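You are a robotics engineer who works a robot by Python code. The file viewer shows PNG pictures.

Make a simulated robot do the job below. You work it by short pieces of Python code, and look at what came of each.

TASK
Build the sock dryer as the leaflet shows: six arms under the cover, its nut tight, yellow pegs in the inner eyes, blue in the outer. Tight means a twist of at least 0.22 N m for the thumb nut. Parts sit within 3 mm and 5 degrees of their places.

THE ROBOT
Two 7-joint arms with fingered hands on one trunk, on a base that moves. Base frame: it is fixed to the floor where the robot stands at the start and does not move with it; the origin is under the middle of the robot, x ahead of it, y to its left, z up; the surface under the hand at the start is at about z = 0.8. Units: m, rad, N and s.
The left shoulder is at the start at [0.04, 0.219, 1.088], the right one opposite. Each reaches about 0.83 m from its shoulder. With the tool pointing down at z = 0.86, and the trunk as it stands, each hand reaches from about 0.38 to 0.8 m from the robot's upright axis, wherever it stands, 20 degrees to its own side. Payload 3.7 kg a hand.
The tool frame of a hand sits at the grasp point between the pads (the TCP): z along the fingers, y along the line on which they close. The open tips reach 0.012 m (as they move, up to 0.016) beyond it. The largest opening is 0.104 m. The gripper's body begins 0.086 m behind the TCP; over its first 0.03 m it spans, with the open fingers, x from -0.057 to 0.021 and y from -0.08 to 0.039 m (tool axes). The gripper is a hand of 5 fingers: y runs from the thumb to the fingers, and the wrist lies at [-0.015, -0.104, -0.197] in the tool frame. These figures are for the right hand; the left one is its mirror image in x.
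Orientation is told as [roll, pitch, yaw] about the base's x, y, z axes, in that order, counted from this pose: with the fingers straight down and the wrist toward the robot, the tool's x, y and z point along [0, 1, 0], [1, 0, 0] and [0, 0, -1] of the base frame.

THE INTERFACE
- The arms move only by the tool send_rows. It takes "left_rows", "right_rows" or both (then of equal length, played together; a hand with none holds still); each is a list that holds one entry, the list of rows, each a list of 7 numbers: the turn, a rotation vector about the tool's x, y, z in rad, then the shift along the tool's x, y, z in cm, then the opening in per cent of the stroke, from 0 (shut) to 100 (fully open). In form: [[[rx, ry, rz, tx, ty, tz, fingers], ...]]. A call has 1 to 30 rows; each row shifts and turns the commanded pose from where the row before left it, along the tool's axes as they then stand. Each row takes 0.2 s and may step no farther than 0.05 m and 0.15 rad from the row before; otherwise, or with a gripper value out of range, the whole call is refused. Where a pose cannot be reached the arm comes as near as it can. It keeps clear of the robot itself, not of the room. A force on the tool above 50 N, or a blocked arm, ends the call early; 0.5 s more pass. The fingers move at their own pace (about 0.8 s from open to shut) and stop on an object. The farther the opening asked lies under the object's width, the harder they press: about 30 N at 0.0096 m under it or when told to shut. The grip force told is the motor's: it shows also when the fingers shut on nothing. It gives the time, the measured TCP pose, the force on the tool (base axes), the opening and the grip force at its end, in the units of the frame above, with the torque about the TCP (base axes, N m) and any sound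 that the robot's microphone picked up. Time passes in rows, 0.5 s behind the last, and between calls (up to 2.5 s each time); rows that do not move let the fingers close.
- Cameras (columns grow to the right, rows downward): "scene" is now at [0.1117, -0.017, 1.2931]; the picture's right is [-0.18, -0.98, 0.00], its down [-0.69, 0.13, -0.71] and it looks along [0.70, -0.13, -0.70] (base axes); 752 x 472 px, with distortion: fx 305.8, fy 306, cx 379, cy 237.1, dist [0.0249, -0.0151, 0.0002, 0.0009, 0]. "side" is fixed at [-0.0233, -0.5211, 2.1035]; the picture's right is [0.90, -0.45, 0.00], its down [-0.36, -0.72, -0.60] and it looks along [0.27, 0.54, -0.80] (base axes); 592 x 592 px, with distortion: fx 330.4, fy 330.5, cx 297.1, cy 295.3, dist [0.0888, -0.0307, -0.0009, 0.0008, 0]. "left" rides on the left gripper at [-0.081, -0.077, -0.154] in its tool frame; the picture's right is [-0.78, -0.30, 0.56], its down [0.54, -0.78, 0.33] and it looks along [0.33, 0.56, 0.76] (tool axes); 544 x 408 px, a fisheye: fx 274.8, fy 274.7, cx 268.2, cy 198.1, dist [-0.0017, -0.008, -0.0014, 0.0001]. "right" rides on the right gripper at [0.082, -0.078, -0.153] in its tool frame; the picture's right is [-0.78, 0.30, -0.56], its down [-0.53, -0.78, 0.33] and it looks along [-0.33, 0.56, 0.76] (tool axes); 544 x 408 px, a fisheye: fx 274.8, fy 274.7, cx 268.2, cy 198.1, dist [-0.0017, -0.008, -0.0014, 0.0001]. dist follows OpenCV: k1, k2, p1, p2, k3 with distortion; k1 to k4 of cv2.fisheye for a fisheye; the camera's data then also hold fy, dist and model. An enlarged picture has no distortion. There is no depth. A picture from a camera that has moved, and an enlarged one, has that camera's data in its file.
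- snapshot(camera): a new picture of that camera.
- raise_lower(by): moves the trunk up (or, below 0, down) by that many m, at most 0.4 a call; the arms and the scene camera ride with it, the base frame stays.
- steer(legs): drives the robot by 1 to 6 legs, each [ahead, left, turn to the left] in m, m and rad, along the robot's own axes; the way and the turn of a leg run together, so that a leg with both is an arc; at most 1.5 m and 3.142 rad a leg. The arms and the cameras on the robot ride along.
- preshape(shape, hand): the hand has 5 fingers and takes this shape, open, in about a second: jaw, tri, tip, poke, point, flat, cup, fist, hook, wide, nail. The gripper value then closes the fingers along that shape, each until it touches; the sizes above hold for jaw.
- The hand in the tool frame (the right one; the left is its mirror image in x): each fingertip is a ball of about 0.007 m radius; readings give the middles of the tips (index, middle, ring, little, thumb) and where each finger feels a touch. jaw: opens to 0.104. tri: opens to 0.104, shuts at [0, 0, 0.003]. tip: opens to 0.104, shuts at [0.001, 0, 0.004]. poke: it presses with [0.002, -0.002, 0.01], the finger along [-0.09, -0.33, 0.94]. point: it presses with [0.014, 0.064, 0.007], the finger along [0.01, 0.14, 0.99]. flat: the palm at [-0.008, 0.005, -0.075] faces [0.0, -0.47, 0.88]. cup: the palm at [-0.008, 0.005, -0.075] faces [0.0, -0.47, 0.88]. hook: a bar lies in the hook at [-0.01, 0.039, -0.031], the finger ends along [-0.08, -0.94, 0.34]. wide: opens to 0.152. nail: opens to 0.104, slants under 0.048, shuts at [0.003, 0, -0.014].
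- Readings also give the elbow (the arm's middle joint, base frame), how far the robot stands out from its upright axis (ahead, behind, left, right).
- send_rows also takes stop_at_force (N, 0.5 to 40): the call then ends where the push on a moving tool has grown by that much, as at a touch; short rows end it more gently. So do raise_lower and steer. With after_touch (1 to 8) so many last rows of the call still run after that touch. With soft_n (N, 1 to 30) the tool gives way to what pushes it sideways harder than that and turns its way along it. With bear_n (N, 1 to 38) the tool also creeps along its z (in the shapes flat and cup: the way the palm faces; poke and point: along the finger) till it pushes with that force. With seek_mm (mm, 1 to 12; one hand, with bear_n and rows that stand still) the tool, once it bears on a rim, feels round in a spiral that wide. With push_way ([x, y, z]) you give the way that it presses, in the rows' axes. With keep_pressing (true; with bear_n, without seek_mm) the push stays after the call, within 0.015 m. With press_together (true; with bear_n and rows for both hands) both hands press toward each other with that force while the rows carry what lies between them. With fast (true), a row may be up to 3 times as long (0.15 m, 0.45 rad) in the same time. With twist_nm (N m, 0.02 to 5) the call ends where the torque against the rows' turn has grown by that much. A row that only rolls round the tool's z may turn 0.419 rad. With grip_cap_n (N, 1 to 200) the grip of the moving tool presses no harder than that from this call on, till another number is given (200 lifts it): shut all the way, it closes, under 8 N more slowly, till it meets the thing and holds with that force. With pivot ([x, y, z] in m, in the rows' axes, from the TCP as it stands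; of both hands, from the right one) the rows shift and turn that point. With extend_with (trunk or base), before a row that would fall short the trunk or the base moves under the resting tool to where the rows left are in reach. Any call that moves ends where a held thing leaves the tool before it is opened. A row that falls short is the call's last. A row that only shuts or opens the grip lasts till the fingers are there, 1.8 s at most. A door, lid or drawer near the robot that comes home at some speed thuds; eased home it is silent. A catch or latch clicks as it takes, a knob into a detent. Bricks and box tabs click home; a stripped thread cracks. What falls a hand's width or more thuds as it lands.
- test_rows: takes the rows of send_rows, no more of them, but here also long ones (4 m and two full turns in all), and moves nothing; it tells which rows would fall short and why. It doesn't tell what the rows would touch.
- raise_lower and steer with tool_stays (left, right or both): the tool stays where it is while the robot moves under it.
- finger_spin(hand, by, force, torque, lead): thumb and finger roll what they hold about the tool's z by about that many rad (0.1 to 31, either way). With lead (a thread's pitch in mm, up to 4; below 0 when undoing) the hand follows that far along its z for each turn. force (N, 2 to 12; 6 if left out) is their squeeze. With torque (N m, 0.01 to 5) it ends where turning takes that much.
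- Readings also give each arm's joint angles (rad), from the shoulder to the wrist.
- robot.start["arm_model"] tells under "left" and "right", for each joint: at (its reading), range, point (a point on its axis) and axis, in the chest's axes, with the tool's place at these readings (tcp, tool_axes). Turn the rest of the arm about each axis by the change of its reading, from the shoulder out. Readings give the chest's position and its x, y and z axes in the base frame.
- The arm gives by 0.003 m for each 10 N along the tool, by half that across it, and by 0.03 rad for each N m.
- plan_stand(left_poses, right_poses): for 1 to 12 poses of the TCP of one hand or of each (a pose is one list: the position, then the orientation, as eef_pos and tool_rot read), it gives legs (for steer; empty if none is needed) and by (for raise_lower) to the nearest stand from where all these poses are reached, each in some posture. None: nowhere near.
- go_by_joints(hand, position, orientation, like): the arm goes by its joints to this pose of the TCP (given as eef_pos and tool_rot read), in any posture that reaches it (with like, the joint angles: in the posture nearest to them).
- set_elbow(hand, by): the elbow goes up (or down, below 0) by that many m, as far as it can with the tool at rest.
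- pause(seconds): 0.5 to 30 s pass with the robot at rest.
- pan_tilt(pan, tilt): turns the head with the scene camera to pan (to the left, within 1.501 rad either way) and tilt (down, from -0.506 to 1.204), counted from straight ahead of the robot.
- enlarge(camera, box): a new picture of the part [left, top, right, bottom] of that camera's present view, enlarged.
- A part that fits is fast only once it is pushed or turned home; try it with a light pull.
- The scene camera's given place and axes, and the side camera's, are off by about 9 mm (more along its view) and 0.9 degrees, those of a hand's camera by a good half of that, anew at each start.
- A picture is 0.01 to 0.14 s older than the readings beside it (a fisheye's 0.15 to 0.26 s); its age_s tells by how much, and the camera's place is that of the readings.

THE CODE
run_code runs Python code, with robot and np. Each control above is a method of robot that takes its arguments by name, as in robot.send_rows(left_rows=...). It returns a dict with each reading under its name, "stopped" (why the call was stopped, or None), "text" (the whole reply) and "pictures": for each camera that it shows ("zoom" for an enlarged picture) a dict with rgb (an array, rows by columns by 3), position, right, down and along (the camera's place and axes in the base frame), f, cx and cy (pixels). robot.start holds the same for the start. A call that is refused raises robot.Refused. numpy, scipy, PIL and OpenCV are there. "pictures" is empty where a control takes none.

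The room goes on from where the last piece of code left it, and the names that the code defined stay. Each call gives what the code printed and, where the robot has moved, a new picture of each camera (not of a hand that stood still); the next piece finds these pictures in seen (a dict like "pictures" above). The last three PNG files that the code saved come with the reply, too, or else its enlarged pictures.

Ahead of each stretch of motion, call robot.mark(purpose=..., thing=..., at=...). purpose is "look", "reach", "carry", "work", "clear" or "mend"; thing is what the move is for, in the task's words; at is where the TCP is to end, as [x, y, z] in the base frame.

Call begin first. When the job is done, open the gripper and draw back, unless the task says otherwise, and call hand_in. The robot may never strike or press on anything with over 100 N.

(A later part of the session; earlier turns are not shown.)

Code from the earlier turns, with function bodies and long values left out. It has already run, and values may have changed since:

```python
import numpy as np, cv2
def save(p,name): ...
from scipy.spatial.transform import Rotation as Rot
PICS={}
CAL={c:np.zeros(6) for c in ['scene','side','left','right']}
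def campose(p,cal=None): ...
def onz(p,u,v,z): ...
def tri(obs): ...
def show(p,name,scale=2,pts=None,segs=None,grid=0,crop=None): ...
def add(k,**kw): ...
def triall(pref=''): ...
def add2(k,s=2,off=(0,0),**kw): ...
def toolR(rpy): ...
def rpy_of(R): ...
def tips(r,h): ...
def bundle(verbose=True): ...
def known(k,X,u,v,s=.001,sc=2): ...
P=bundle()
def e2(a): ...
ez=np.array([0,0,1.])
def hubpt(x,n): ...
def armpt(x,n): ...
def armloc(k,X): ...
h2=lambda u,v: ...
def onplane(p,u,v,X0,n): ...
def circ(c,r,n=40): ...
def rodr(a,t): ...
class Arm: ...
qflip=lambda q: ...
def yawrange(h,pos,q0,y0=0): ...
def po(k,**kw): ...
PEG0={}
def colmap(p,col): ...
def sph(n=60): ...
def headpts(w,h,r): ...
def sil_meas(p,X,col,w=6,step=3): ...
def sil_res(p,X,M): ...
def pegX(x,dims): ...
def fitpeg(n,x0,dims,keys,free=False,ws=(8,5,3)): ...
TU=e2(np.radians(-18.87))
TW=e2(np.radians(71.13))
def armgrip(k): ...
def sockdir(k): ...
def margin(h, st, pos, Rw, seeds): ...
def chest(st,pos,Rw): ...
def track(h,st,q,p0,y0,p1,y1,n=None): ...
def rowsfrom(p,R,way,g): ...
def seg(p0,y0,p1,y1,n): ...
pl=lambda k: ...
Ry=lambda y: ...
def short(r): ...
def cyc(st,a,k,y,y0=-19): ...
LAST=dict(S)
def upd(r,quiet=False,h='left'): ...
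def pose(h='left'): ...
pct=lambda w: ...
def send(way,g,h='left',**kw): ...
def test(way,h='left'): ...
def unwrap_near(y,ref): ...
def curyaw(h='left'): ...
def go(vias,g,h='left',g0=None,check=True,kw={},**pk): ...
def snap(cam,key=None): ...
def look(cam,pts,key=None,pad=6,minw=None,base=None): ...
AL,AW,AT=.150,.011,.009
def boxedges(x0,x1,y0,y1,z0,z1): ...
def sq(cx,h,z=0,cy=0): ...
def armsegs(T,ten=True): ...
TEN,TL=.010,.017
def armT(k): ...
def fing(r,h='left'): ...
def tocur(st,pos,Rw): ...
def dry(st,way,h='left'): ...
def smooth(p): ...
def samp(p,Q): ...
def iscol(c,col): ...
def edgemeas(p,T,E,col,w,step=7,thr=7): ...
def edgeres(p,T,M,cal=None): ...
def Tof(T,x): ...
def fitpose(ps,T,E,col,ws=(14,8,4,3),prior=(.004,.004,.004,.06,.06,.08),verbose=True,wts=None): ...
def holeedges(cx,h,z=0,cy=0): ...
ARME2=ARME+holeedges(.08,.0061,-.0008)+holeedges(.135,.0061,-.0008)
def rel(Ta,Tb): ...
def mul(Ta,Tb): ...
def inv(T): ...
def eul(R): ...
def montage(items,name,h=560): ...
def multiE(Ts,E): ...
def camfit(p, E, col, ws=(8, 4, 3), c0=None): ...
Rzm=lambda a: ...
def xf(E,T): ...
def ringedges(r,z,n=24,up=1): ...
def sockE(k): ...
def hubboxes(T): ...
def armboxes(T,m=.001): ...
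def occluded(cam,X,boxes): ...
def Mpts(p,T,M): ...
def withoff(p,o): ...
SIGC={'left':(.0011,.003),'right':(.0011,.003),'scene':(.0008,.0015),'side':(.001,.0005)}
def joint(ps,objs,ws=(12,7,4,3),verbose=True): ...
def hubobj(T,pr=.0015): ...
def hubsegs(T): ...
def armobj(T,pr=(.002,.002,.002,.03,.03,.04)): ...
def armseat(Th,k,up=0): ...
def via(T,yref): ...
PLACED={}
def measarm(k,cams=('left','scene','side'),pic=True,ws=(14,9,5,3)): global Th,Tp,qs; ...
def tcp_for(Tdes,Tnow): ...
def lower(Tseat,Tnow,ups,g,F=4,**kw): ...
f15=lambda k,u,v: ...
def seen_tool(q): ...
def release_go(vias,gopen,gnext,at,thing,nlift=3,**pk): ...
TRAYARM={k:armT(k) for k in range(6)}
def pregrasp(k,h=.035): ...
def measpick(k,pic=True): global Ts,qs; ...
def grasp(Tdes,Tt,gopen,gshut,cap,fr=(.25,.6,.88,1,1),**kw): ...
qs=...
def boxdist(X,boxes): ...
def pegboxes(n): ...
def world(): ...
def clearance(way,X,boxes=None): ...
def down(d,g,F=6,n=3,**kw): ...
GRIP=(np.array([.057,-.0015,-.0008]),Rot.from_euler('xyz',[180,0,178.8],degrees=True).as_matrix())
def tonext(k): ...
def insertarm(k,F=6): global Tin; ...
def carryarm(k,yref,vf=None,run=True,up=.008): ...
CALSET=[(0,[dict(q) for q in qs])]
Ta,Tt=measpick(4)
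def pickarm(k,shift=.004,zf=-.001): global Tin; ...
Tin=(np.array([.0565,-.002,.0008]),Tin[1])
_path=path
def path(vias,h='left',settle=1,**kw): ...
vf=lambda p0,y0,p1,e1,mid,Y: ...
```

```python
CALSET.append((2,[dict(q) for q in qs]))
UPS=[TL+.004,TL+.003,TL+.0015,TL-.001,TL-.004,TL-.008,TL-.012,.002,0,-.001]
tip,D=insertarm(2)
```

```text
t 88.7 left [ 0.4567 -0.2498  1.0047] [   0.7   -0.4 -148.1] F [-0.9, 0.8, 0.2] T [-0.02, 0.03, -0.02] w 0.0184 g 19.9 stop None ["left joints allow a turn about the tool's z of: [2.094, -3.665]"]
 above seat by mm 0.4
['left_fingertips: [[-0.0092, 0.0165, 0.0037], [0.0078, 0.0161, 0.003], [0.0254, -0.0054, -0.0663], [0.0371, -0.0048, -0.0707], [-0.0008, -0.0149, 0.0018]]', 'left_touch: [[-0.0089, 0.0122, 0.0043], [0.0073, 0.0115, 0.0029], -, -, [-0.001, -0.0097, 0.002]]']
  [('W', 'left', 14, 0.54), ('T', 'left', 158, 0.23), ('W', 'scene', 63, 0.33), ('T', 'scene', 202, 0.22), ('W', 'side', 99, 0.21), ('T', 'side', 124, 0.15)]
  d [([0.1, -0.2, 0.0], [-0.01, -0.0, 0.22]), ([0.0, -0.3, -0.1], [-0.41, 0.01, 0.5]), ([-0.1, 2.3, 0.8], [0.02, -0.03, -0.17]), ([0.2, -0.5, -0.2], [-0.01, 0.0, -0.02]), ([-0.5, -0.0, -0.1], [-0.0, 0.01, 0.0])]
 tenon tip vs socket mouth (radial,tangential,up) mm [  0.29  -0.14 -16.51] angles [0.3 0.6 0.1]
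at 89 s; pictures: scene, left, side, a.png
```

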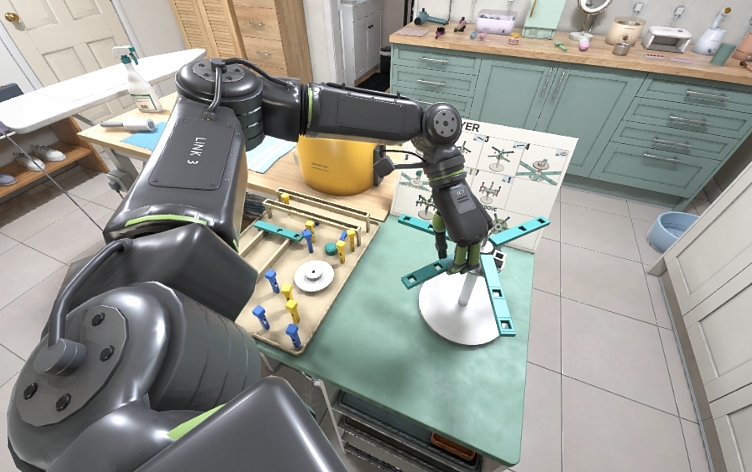

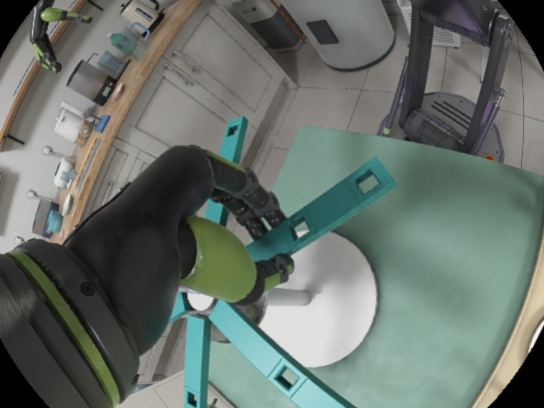

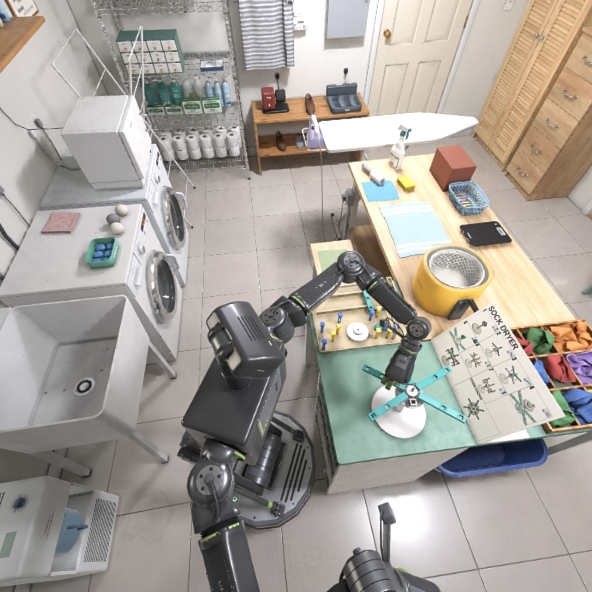

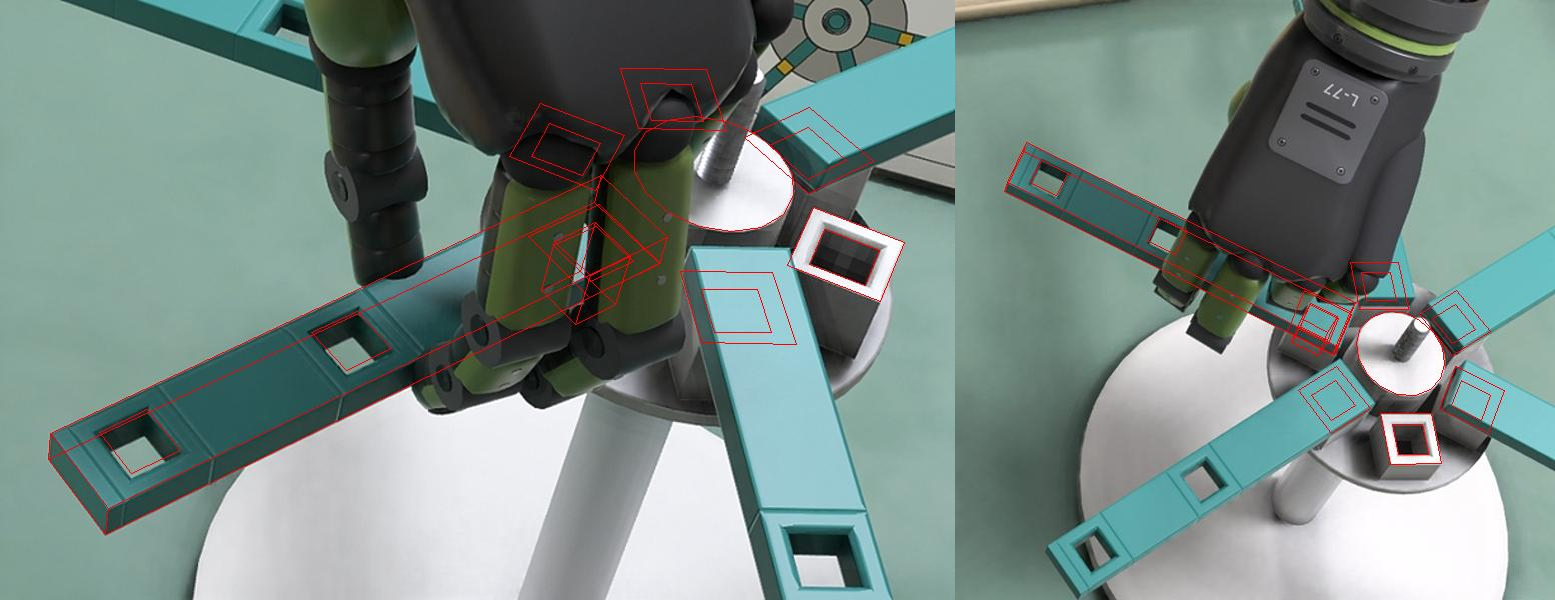

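```python
uw=lambda X:np.array([X@TU,X@TW,X[2]])
for nm,o in dict(n_fl=[('s_pegF',52,415),('d_pegF',354,101)],n_bl=[('s_pegF',131,322),('d_pegF',422,94)],f_fl=[('s_pegF',266,173),('d_pegF',538,81)],f_bl=[('s_pegF',337,90),('d_pegF',607,73)],n_fr=[('s_cov',1007,292),('d_pegF',651,916)],n_br=[('s_cov',1023,235),('d_pegF',726,908)],f_fr=[('s_cov',1058,141),('d_pegF',855,889)],f_br=[('s_cov',1074,95),('d_pegF',932,881)],low=[('s_pegF',82,486),('d_pegF',348,120)],foot=[('s_pegF',222,752),('d_pegF',335,234)]).items():
    X,e=tri([(k,*h2(u,v)) for k,u,v in o]); print(nm,uw(X),(e*1000).round(1))
for n in PEG0: print(n,uw(PEG0[n]))
print('A5',uw(TRAYARM[5][0]),'cov',uw(P['cov']),'nut',uw(P['nut']))
```

```text
n_fl [0.6434 0.459  0.8677] [0.2 0.2]
n_bl [0.6656 0.4591 0.8675] [0.1 0.1]
f_fl [0.7036 0.459  0.8673] [0.1 0.1]
f_bl [0.7266 0.4597 0.8668] [0. 0.]
n_fr [0.6447 0.1586 0.8667] [0. 0.]
n_br [0.6668 0.159  0.8664] [0.6 0.6]
f_fr [0.7037 0.1582 0.8683] [0.1 0.1]
f_br [0.7272 0.1589 0.8661] [0.2 0.2]
low [0.6445 0.4607 0.855 ] [0.8 0.8]
foot [0.6472 0.4566 0.8047] [1.8 1.8]
B1 [0.4375 0.2753 0.8771]
B2 [0.3512 0.2395 0.8758]
B3 [0.3434 0.1551 0.8757]
Y1 [0.4185 0.2195 0.8764]
Y2 [0.3895 0.1874 0.8754]
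Y3 [0.615  0.2836 0.8772]
B4 [0.5803 0.2687 0.8774]
Y4 [0.5829 0.1747 0.8754]
Y5 [0.6285 0.1696 0.8762]
Y6 [0.6888 0.412  0.877 ]
A5 [0.5943 0.4538 0.8335] cov [0.5096 0.2148 0.8286] nut [0.604  0.2205 0.8265]
at 89 s; pictures: none, as the robot has not moved
```

```python
RACK=[((np.zeros(3),Rzm(np.radians(-18.87))),np.array([u0,.158,.855]),np.array([u0+.0225,.46,.8675])) for u0 in(.644,.7037)]
RACK+=[((np.zeros(3),Rzm(np.radians(-18.87))),np.array([u0+.003,w0,.80]),np.array([u0+.02,w0+.007,.86])) for u0 in(.644,.7037) for w0 in(.158,.453)]
q=qs[1]; sc=600/472; Tt=seen_tool(qs[0])
for nm,(u,v),x in[('iPIP',(483,330),-.017),('iDIP',(443,381),-.016),('mPIP',(590,341),.000),('mDIP',(536,386),.001),('thIP',(340,185),-.008)]:
    X=onplane(q,u/sc,v/sc,Tt[0]+Tt[1][:,0]*x,Tt[1][:,0]); print(nm,(Tt[1].T@(X-Tt[0])*1000).round(1))
q=PICS['d2']; Tt=mul(PICS['l2_a0']['pose'],(np.array([.0022,0,0]),np.eye(3)))
X=onplane(q,663/1.5,330/1.5,Tt[0],Tt[1][:,0]); print('mPIP open33',(Tt[1].T@(X-Tt[0])*1000).round(1))
```

```text
iPIP [-17.   31.6 -31.2]
iDIP [-16.   23.7  -5.9]
mPIP [ -0.   43.9 -31.1]
mDIP [ 1.  33.3 -4.7]
thIP [ -8.  -26.  -15.5]
mPIP open33 [  0.   50.5 -33.6]
at 89 s; pictures: none, as the robot has not moved
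```

```python
PLACED[2]=0; HUBT=(np.array([.5003,-.3191,.9937]),Rzm(np.radians(3.0)))
GRIP=(np.array([.058,-.0015,-.0005]),GRIP[1]@Rot.from_euler('x',-9,degrees=True).as_matrix())
r=tonext(5); Ta,Tt=measpick(5)
```

```text
[  8  13  35  44  51  66  71  71  72  76  87 112 127 110  97  86  83  75  47  22  14  14]
t 94.5 left [0.6892 0.182  0.8685] [  0.   -8.9 -19.9] F [-0.5, -0.8, -0.2] T [0.0, -0.01, 0.0] w 0.0249 g 0.0 stop None ["left joints allow a turn about the tool's z of: [0.698, 0.0]"]
  [('T', 'left', 219, 0.42)]
  d [([1.5, 0.6, 0.0], [0.01, 0.04, -0.18]), ([-0.8, -0.3, -0.8], [-0.07, 0.04, 0.02])]
 tool in arm frame [59.1 -2.1 33.2] [171.   -0.1 179.3] seen-read [ 0.1  0.5 -1.8]
at 95 s; pictures: scene, left, side, a.png
```

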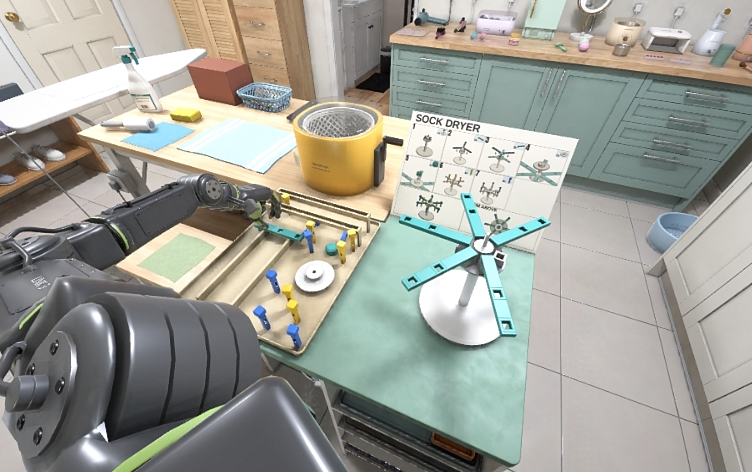

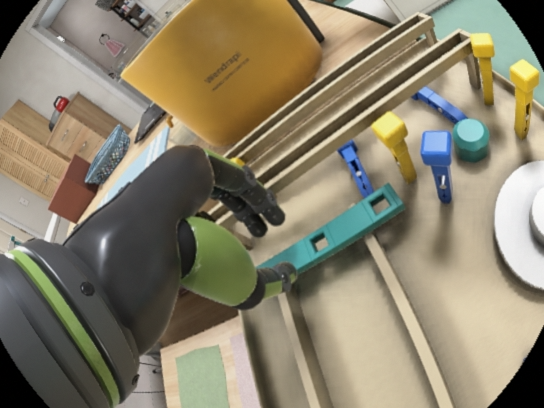

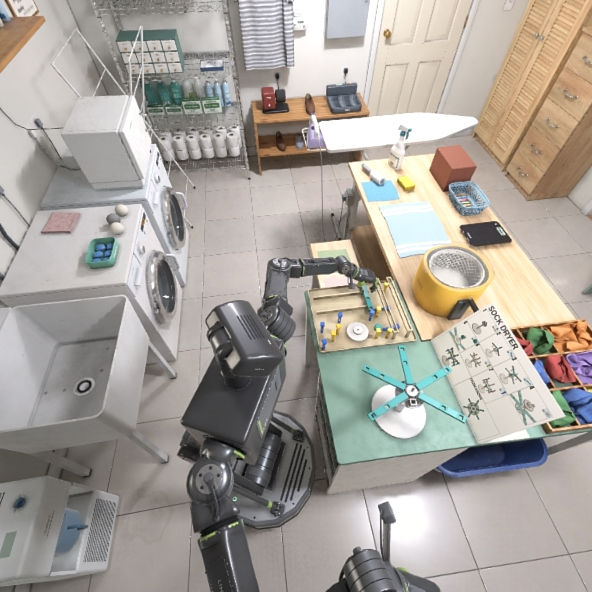

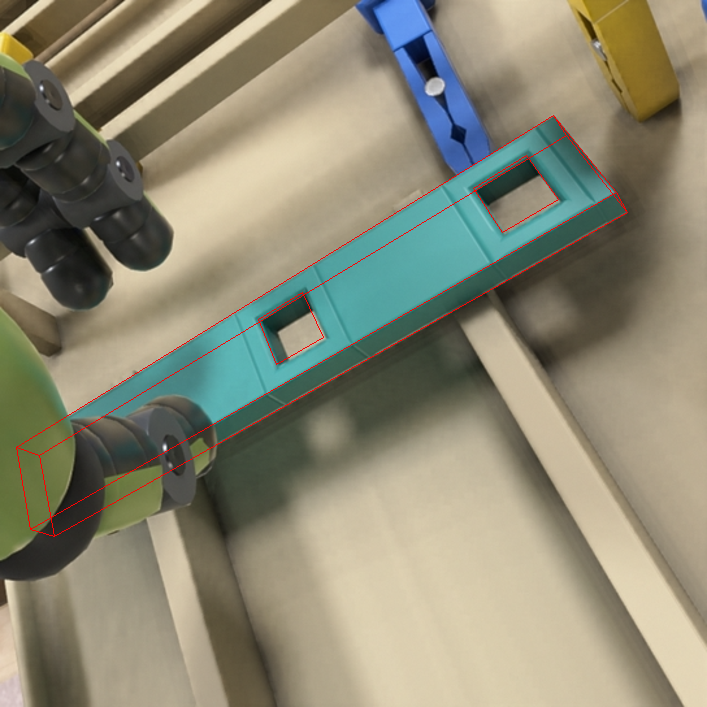

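```python
pickarm(5,shift=.002,zf=-.0008)
```

```text
t 97.1 left [0.6874 0.1803 0.8335] [  0.1  -8.8 -20.5] F [-0.1, 0.1, -0.3] T [0.01, -0.01, 0.02] w 0.0158 g 20.4 stop None ["left joints allow a turn about the tool's z of: [0.698, 0.0]"]
['left_fingertips: [[-0.0086, 0.016, 0.0046], [0.0083, 0.0149, 0.0031], [0.0246, -0.0067, -0.0612], [0.0366, -0.008, -0.067], [0.0, -0.015, 0.0022]]', 'left_touch: [[-0.0093, 0.0105, 0.0035], [0.0078, 0.0115, 0.0029], -, -, [-0.0001, -0.0117, 0.0034]]']
  [('T', 'left', 212, 0.3), ('T', 'scene', 207, 0.24), ('T', 'side', 97, 0.33)]
  d [([1.5, -0.5, 0.0], [-0.3, -1.57, -1.94]), ([-0.8, -0.4, -0.4], [0.09, 0.06, -0.16]), ([0.1, -0.0, 0.0], [-0.01, -0.0, 0.01]), ([0.1, 0.2, 0.1], [0.0, -0.0, 0.0])]
 in hand [59.8  1.1 -1.4] [ 172.8   -0.2 -179.4]
at 97 s; pictures: scene, left, side, a.png
```

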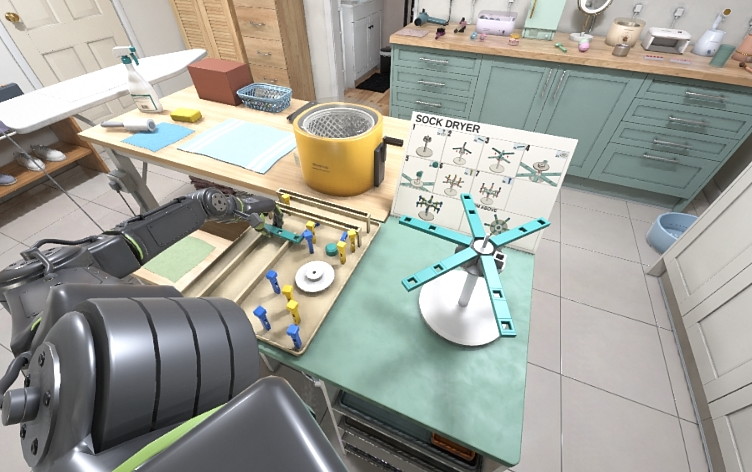

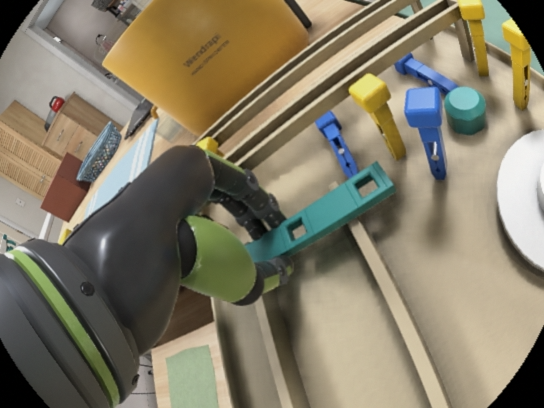

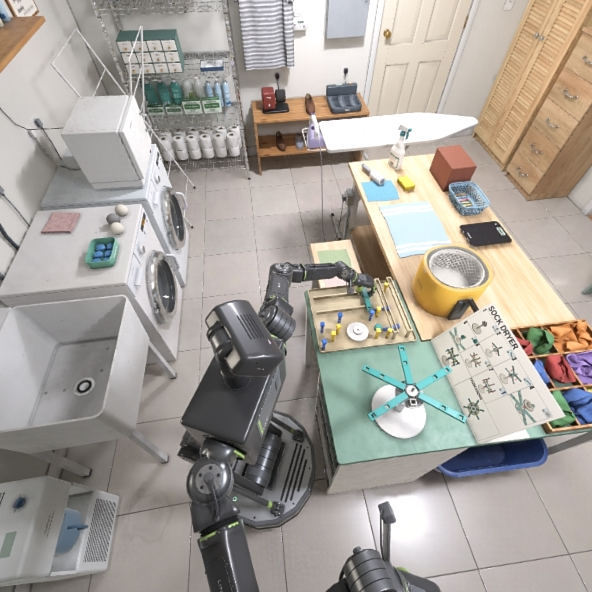

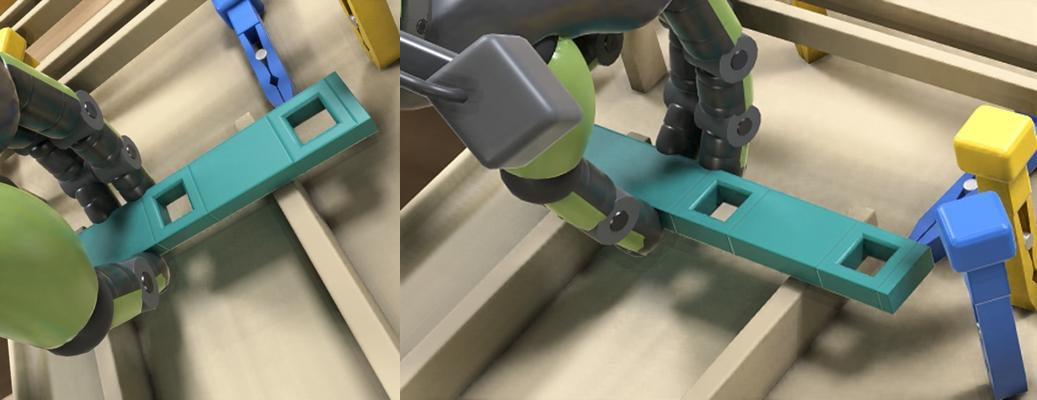

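```python
e0=np.degrees(LAST['left_tool_rot'])
vf=lambda p0,y0,p1,e1,mid,Y:[(p0+ez*.085+TW*.008-TU*.004,e0),(mid(.05,.99),e0),(mid(.5,1.08),(e0+e1)/2),(p1+ez*.05,e1),(p1,e1)]
carryarm(4,-27,vf)
```

```text
22 [  9  10  14  46  82 109 119 112  77  55  54  64  64  47  37  36  36  18  15  14  10  10] every row is in reach
t 102.5 left [ 0.4637 -0.3904  1.0274] [ -0.1  -7.5 -26.2] F [-0.2, 0.6, -0.2] T [0.0, 0.02, -0.02] w 0.0159 g 20.4 stop None ["left joints allow a turn about the tool's z of: [4.014, -1.745]"]
['left_fingertips: [[-0.0085, 0.0143, 0.0037], [0.0085, 0.0158, 0.003], [0.0249, -0.0053, -0.066], [0.0368, -0.0048, -0.0707], [0.0, -0.015, 0.0022]]', 'left_touch: [[-0.0088, 0.0106, 0.0041], [0.0086, 0.0112, 0.0029], -, -, [-0.0007, -0.0108, 0.0027]]']
  [('W', 'left', 14, 0.31), ('T', 'left', 169, 0.3), ('W', 'scene', 58, 0.18), ('T', 'scene', 222, 0.2), ('W', 'side', 10, 1.66), ('T', 'side', 119, 0.31)]
  d [([0.4, 0.6, 0.2], [-0.01, -0.0, 0.16]), ([0.3, 1.0, -0.9], [0.54, -0.68, 0.67]), ([-0.9, -1.4, -0.2], [-0.11, 0.03, -0.12]), ([0.4, -0.0, -0.1], [-0.01, -0.01, 0.03]), ([-0.7, -0.2, -0.3], [-0.0, 0.01, -0.0])]
 tenon tip vs socket mouth (radial,tangential,up) mm [-1.13  0.01  7.99] angles [0.7 1.  0.7]
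at 102 s; pictures: scene, left, side, a.png
```

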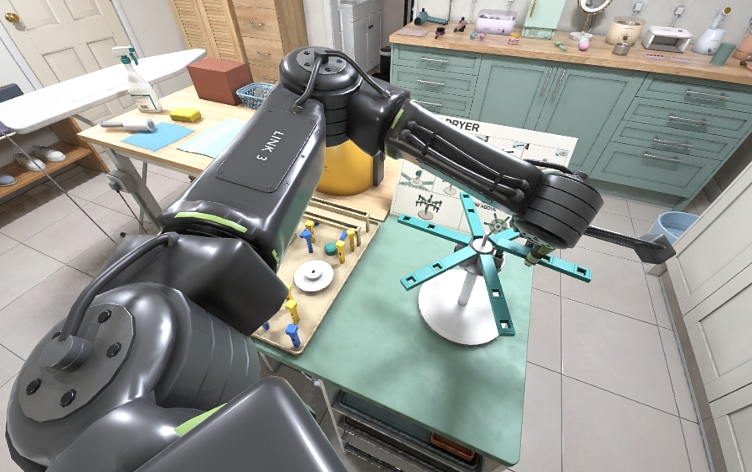

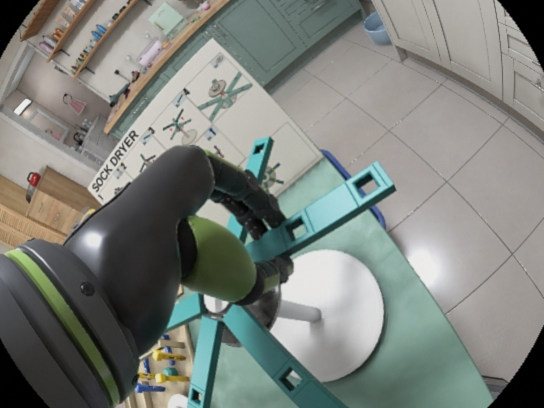

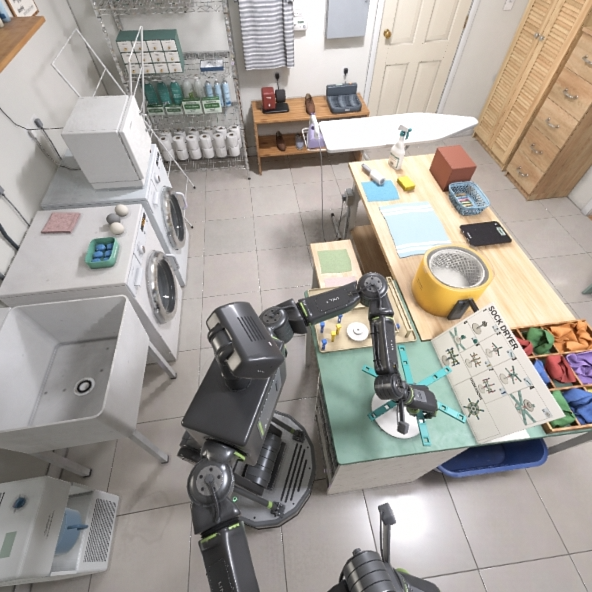

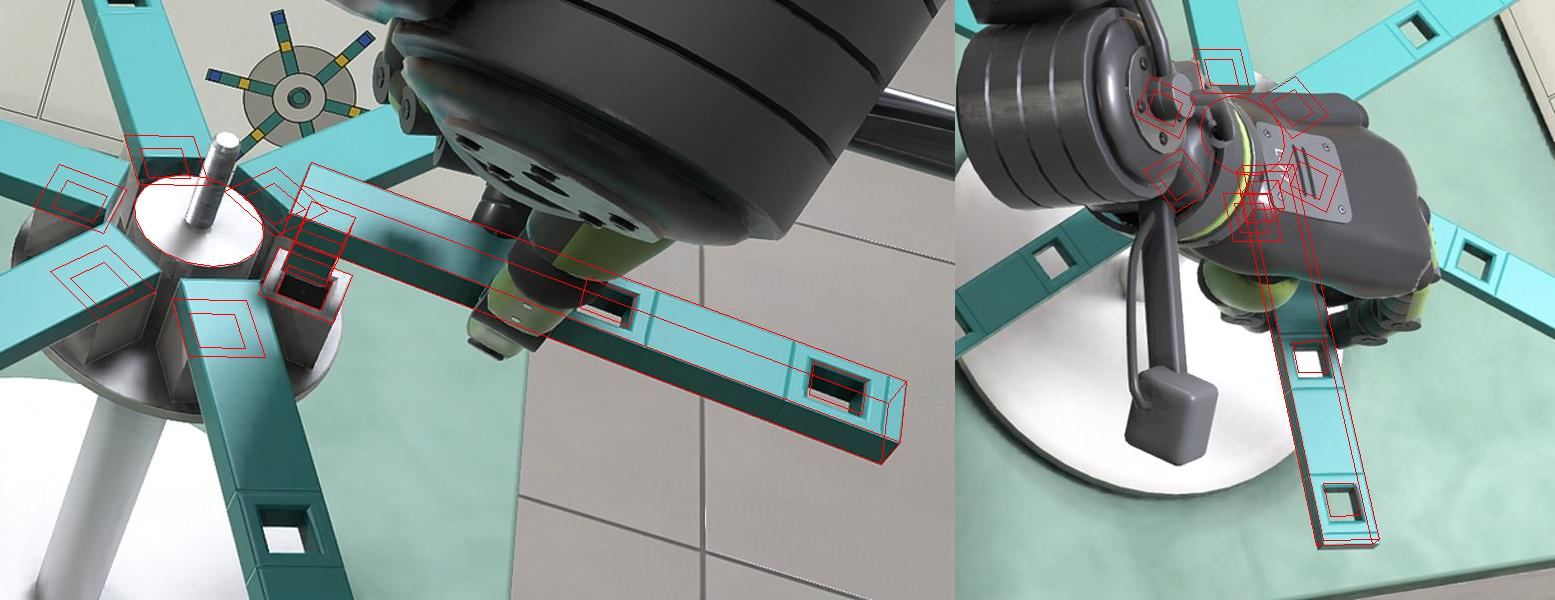

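```python
CALSET.append((4,[dict(q) for q in qs]))
tip,D=insertarm(4)
```

```text
t 105.1 left [ 0.4618 -0.3914  1.0056] [ -1.1  -6.7 -27.4] F [-0.8, -3.1, 0.1] T [0.0, -0.01, 0.0] w 0.0163 g 19.8 stop stopped in row 10 (left hand): the force on the tool changed by as much as was asked; the commanded pose now lies on the row's line, as far along as the tool got ["left joints allow a turn about the tool's z of: [1.047, -1.745]", "stopped in row 10 (left hand): the force on the tool changed by as much as was asked; the commanded pose now lies on the row's line, as far along as the tool got"]
 above seat by mm 2.4
['left_fingertips: [[-0.0091, 0.0162, 0.0035], [0.0085, 0.0158, 0.003], [0.0249, -0.0053, -0.066], [0.0368, -0.0048, -0.0707], [-0.0014, -0.0154, 0.003]]', 'left_touch: [[-0.0089, 0.0126, 0.0032], [0.007, 0.0123, 0.0028], -, -, [-0.001, -0.0097, 0.0025]]']
  [('W', 'left', 12, 0.2), ('T', 'left', 156, 0.53), ('W', 'scene', 41, 0.22), ('T', 'scene', 222, 0.31), ('W', 'side', 14, 0.98), ('T', 'side', 121, 0.67)]
  d [([0.0, 0.9, -0.2], [-0.0, -0.0, -0.03]), ([0.9, -2.2, 3.5], [4.29, -2.85, -0.38]), ([-1.4, -1.1, 0.5], [-0.05, 0.04, -0.15]), ([0.4, 0.1, -0.3], [0.0, 0.01, 0.05]), ([-0.2, 0.0, 0.1], [0.0, 0.0, -0.0])]
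 tenon tip vs socket mouth (radial,tangential,up) mm [  0.35   2.12 -11.66] angles [ 0.4  5.1 -0.8]
at 105 s; pictures: scene, left, side, a.png
```

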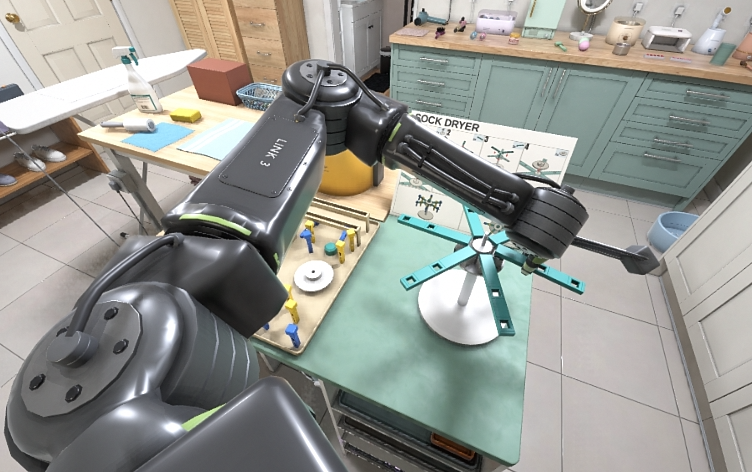

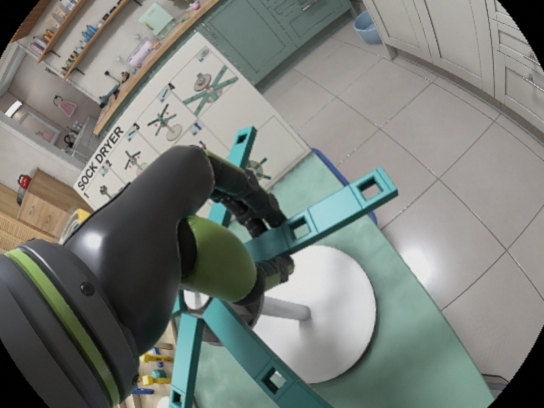

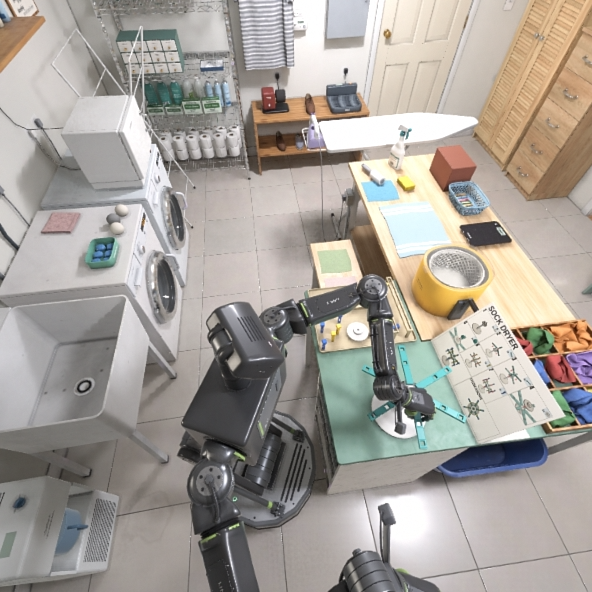

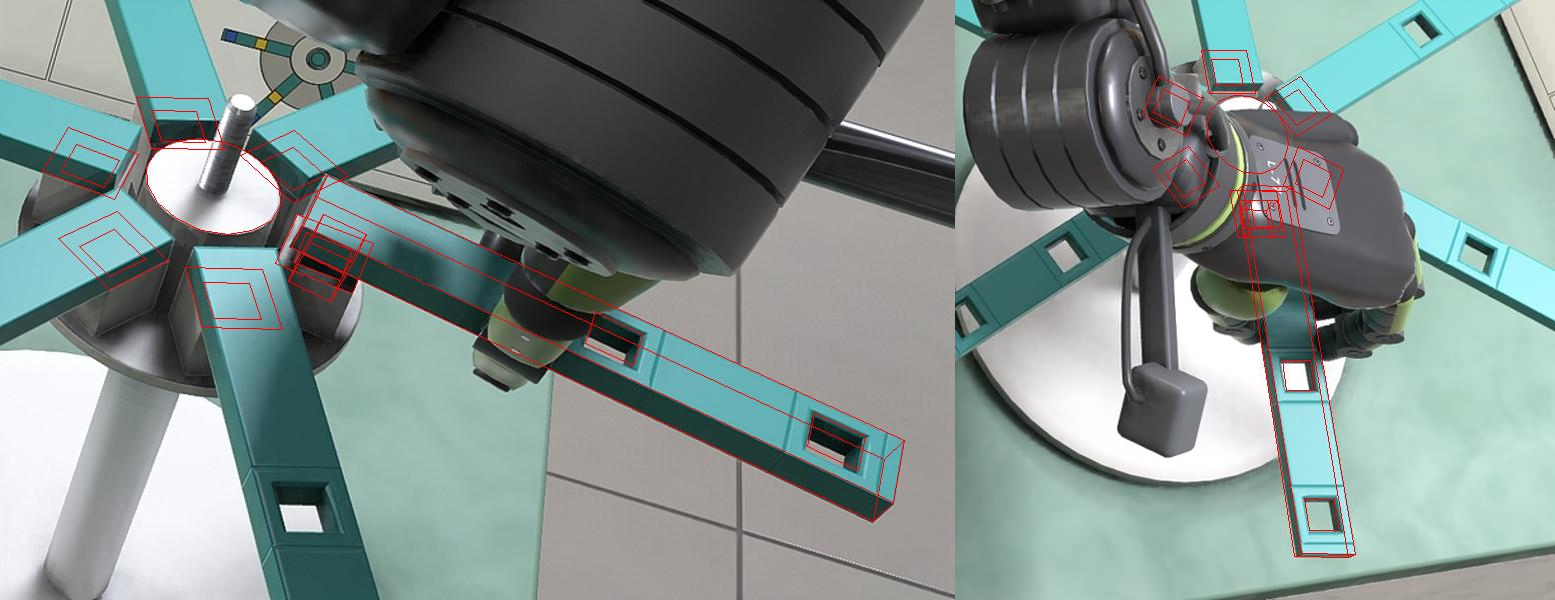

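```python
Tin=rel(pose(),Tp)
def placedobj(Th,k): return dict(armobj(armseat(Th,k),(.0006,.0006,.0005,.02,.02,.02)),E=ARME2)
T=mul(pose(),Tin); X=np.concatenate(armsegs(T)+hubsegs(HUBT)); ps=[look(c,X) for c in('left','scene','side')]
ho=hubobj(HUBT,.0006); ho['cams']=('scene',)
Ts,qs,C=joint(ps,[ho,armobj(T,(.002,.002,.002,.04,.04,.04))]+[placedobj(HUBT,k) for k in(3,2,1)],ws=(12,8,5,3,2.5),verbose=2); Th,Tp=Ts[:2]
D=rel(armseat(Th,4),Tp); print(((D[0]+D[1]@[TEN,0,-AT-TL]-[TEN,0,-AT])*1000).round(2),eul(D[1]))
p=look('scene',[armseat(Th,4)[0]],minw=(50,32))
for k_ in('position','right','down','along'): p[k_]=qs[1][k_]
montage([(p,{}),(qs[0],dict(segs=armsegs(Tp)))],'a.png',600)
```

```text
[('T', 'left', 154, 0.34), ('T', 'left', 113, 0.38), ('T', 'left', 53, 0.39), ('T', 'left', 14, 0.7), ('W', 'scene', 61, 0.24), ('T', 'scene', 226, 0.19), ('T', 'scene', 150, 0.33), ('T', 'scene', 58, 0.37), ('T', 'scene', 40, 0.5), ('T', 'side', 119, 0.43), ('T', 'side', 79, 1.03), ('T', 'side', 12, 0.25), ('T', 'side', 40, 0.2)]
  d [([-0.3, -0.0, -0.1], [0.0, -0.01, -0.03]), ([-1.6, -0.3, 1.6], [0.28, -0.36, 0.33]), ([0.0, -0.3, 0.1], [-0.66, -2.31, -0.3]), ([0.4, 0.5, -0.0], [-1.21, -0.61, 0.69]), ([0.3, 0.5, 0.2], [-0.44, 0.37, 0.45]), ([-1.5, -2.0, 0.1], [-0.02, 0.14, -0.28]), ([0.1, -0.5, -0.3], [-0.04, 0.02, 0.04]), ([-0.5, -0.2, -0.2], [-0.0, 0.01, -0.0])]
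[  0.16   0.84 -10.2 ] [ 0.6  5.5 -0.5]
at 105 s; pictures: a.png
```

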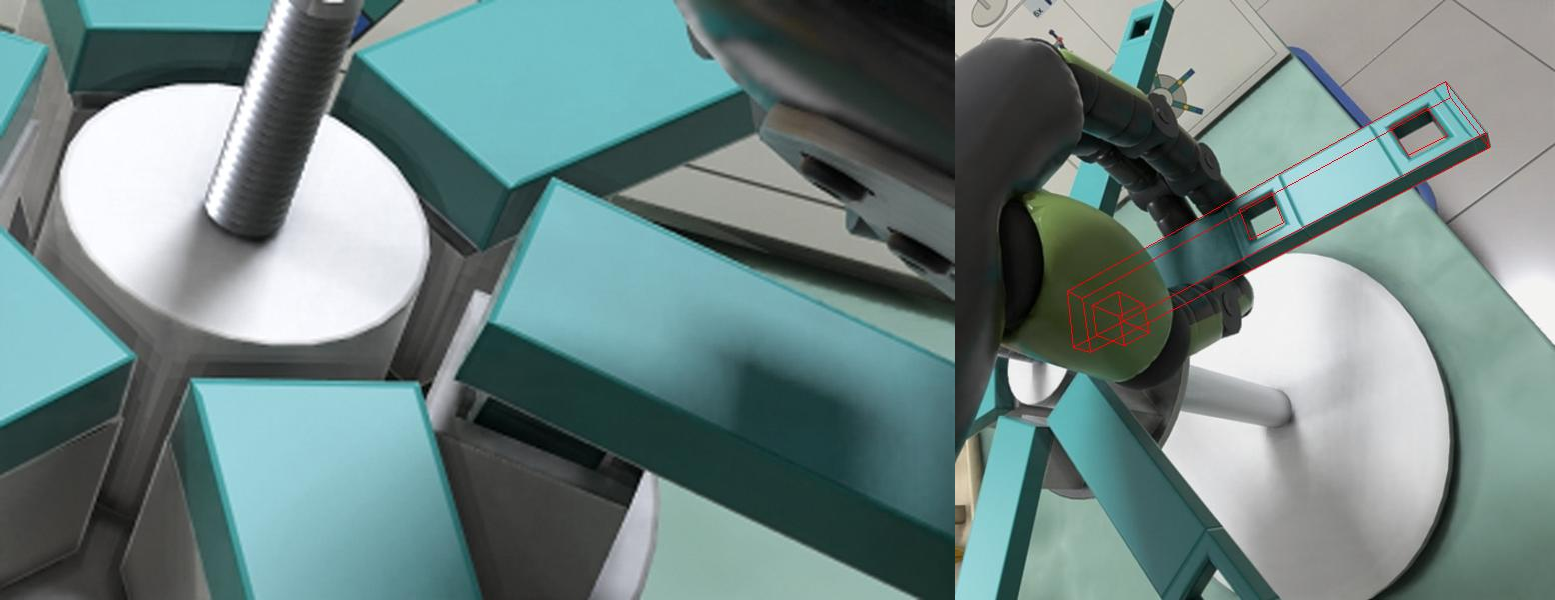

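```python
Tin=rel(pose(),Tp); seat=armseat(Th,4); seat=mul(seat,(np.array([.0003,.0004,0]),np.eye(3)))
T1=tcp_for((seat[0]+ez*.0068,seat[1]),Tp); p0,R_=pose()
half=((p0+T1[0])/2,R_@Rot.from_rotvec(Rot.from_matrix(R_.T@T1[1]).as_rotvec()/2).as_matrix())
way=[half,T1]+[(T1[0]-ez*d,T1[1]) for d in(.001,.0035,.006,.0075)]+[(T1[0]-ez*.0075,T1[1])]
robot.mark(purpose="carry",thing="arm",at=[float(v) for v in way[-1][0]])
r=send(way,pct(.008),stop_at_force=7); fing(r)
T=mul(pose(),Tin); X=np.concatenate(armsegs(T)+hubsegs(HUBT)); ps=[look(c,X) for c in('left','scene','side')]
Ts,qs,C=joint(ps,[ho,armobj(T,(.002,.002,.002,.04,.04,.04))]+[placedobj(HUBT,k) for k in(3,2)],ws=(14,10,6,4,2.5),verbose=2); Th,Tp=Ts[:2]
D=rel(armseat(Th,4),Tp); print(((D[0]+D[1]@[TEN,0,-AT-TL]-[TEN,0,-AT])*1000).round(2),eul(D[1]))
p=look('scene',[armseat(Th,4)[0]],minw=(70,44)); show(p,'a.png',1)
```

```text
t 106.7 left [ 0.4623 -0.3878  1.0037] [ -6.6  -6.  -26.1] F [-1.5, -2.0, 0.3] T [0.01, 0.01, -0.04] w 0.0162 g 20.3 stop None ["left joints allow a turn about the tool's z of: [1.047, -1.745]"]
['left_fingertips: [[-0.0091, 0.0162, 0.0035], [0.0085, 0.0158, 0.003], [0.0249, -0.0053, -0.066], [0.0368, -0.0048, -0.0707], [-0.0014, -0.0154, 0.003]]', 'left_touch: [[-0.0091, 0.0122, 0.0041], [0.008, 0.0118, 0.0034], -, -, [-0.0014, -0.0101, 0.0026]]']
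  [('T', 'left', 145, 0.37), ('T', 'left', 115, 0.69), ('T', 'left', 54, 0.48), ('W', 'scene', 54, 0.27), ('T', 'scene', 234, 0.22), ('T', 'scene', 148, 0.35), ('T', 'scene', 57, 0.44), ('T', 'side', 125, 0.32), ('T', 'side', 77, 1.0)]
  d [([0.0, 0.4, -0.0], [-0.0, -0.01, -0.01]), ([0.5, -0.5, 0.8], [0.19, -0.28, 0.02]), ([0.0, 0.1, 0.2], [-0.08, -1.84, -0.33]), ([0.5, 0.6, -0.0], [-0.93, -0.59, 0.3]), ([-2.3, -2.0, 0.1], [-0.01, 0.13, -0.32]), ([0.1, -1.0, -0.3], [-0.09, 0.03, 0.0]), ([-0.7, -0.5, -0.2], [-0.01, 0.01, -0.01])]
[ -0.42  -0.56 -15.94] [0.1 0.3 0.3]
at 107 s; pictures: scene, left, side, a.png
```

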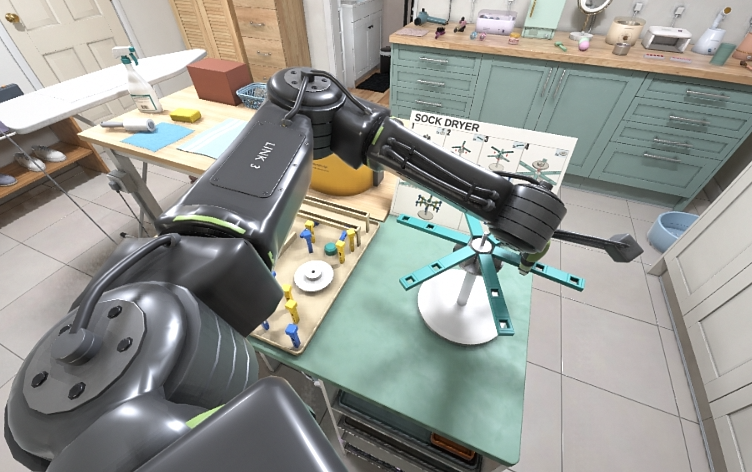

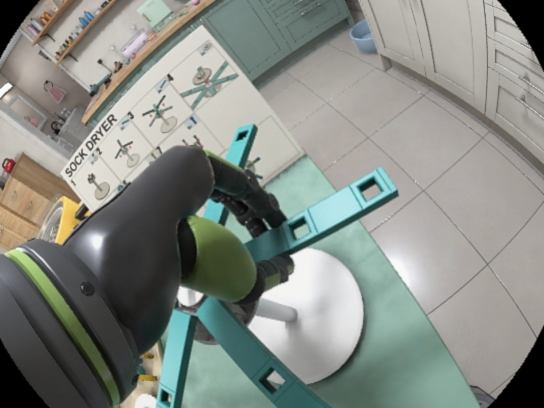

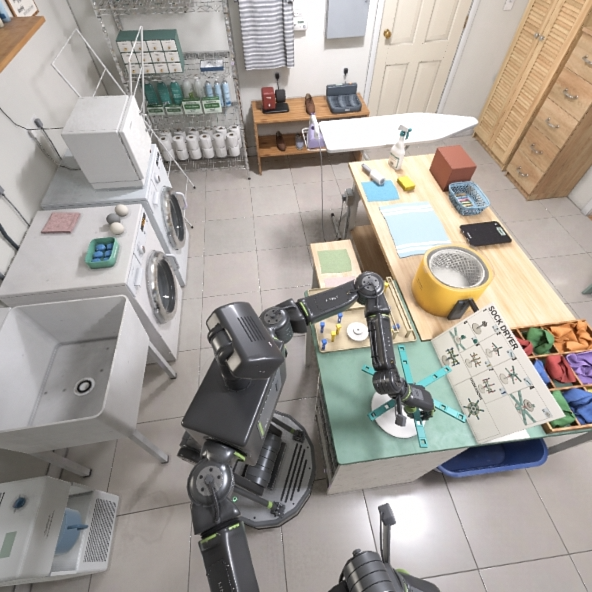

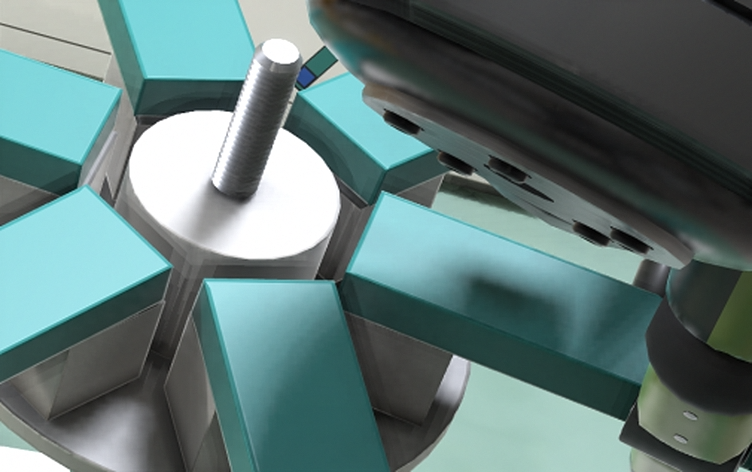

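```python
PLACED[4]=0
# refine the hand camera's mounting from the fits made at many yaws
_p=PICS['l2_a0']; Rt=_p['pose'][1]; Rc=campose(_p)[1]
CAL['left']=CAL['left']+np.r_[Rc.T@Rt@np.radians([0,-.07,.11]),Rc.T@Rt@np.array([-.0017,-.0004,0])]
SIGC['left']=(.0014,.0035)
cv_=P['cov']; nu=P['nut']
s=look('scene',circ(cv_,.05)+circ(nu,.02),'s_cv2'); d=look('side',circ(cv_,.05)+circ(nu,.02),'d_cv2',minw=(45,45))
segs=[circ(cv_,.018),circ(cv_,.0045),circ(cv_-ez*.014,.045),circ(cv_-ez*.018,.045),circ(nu,.011),circ(nu-ez*.005,.015),circ(nu-ez*.021,.015)]
montage([(s,dict(segs=segs)),(d,dict(segs=segs))],'a.png',620)
show('l_cov','b.png',1.5,segs=segs)
```

```text
at 107 s; pictures: a.png, b.png
```

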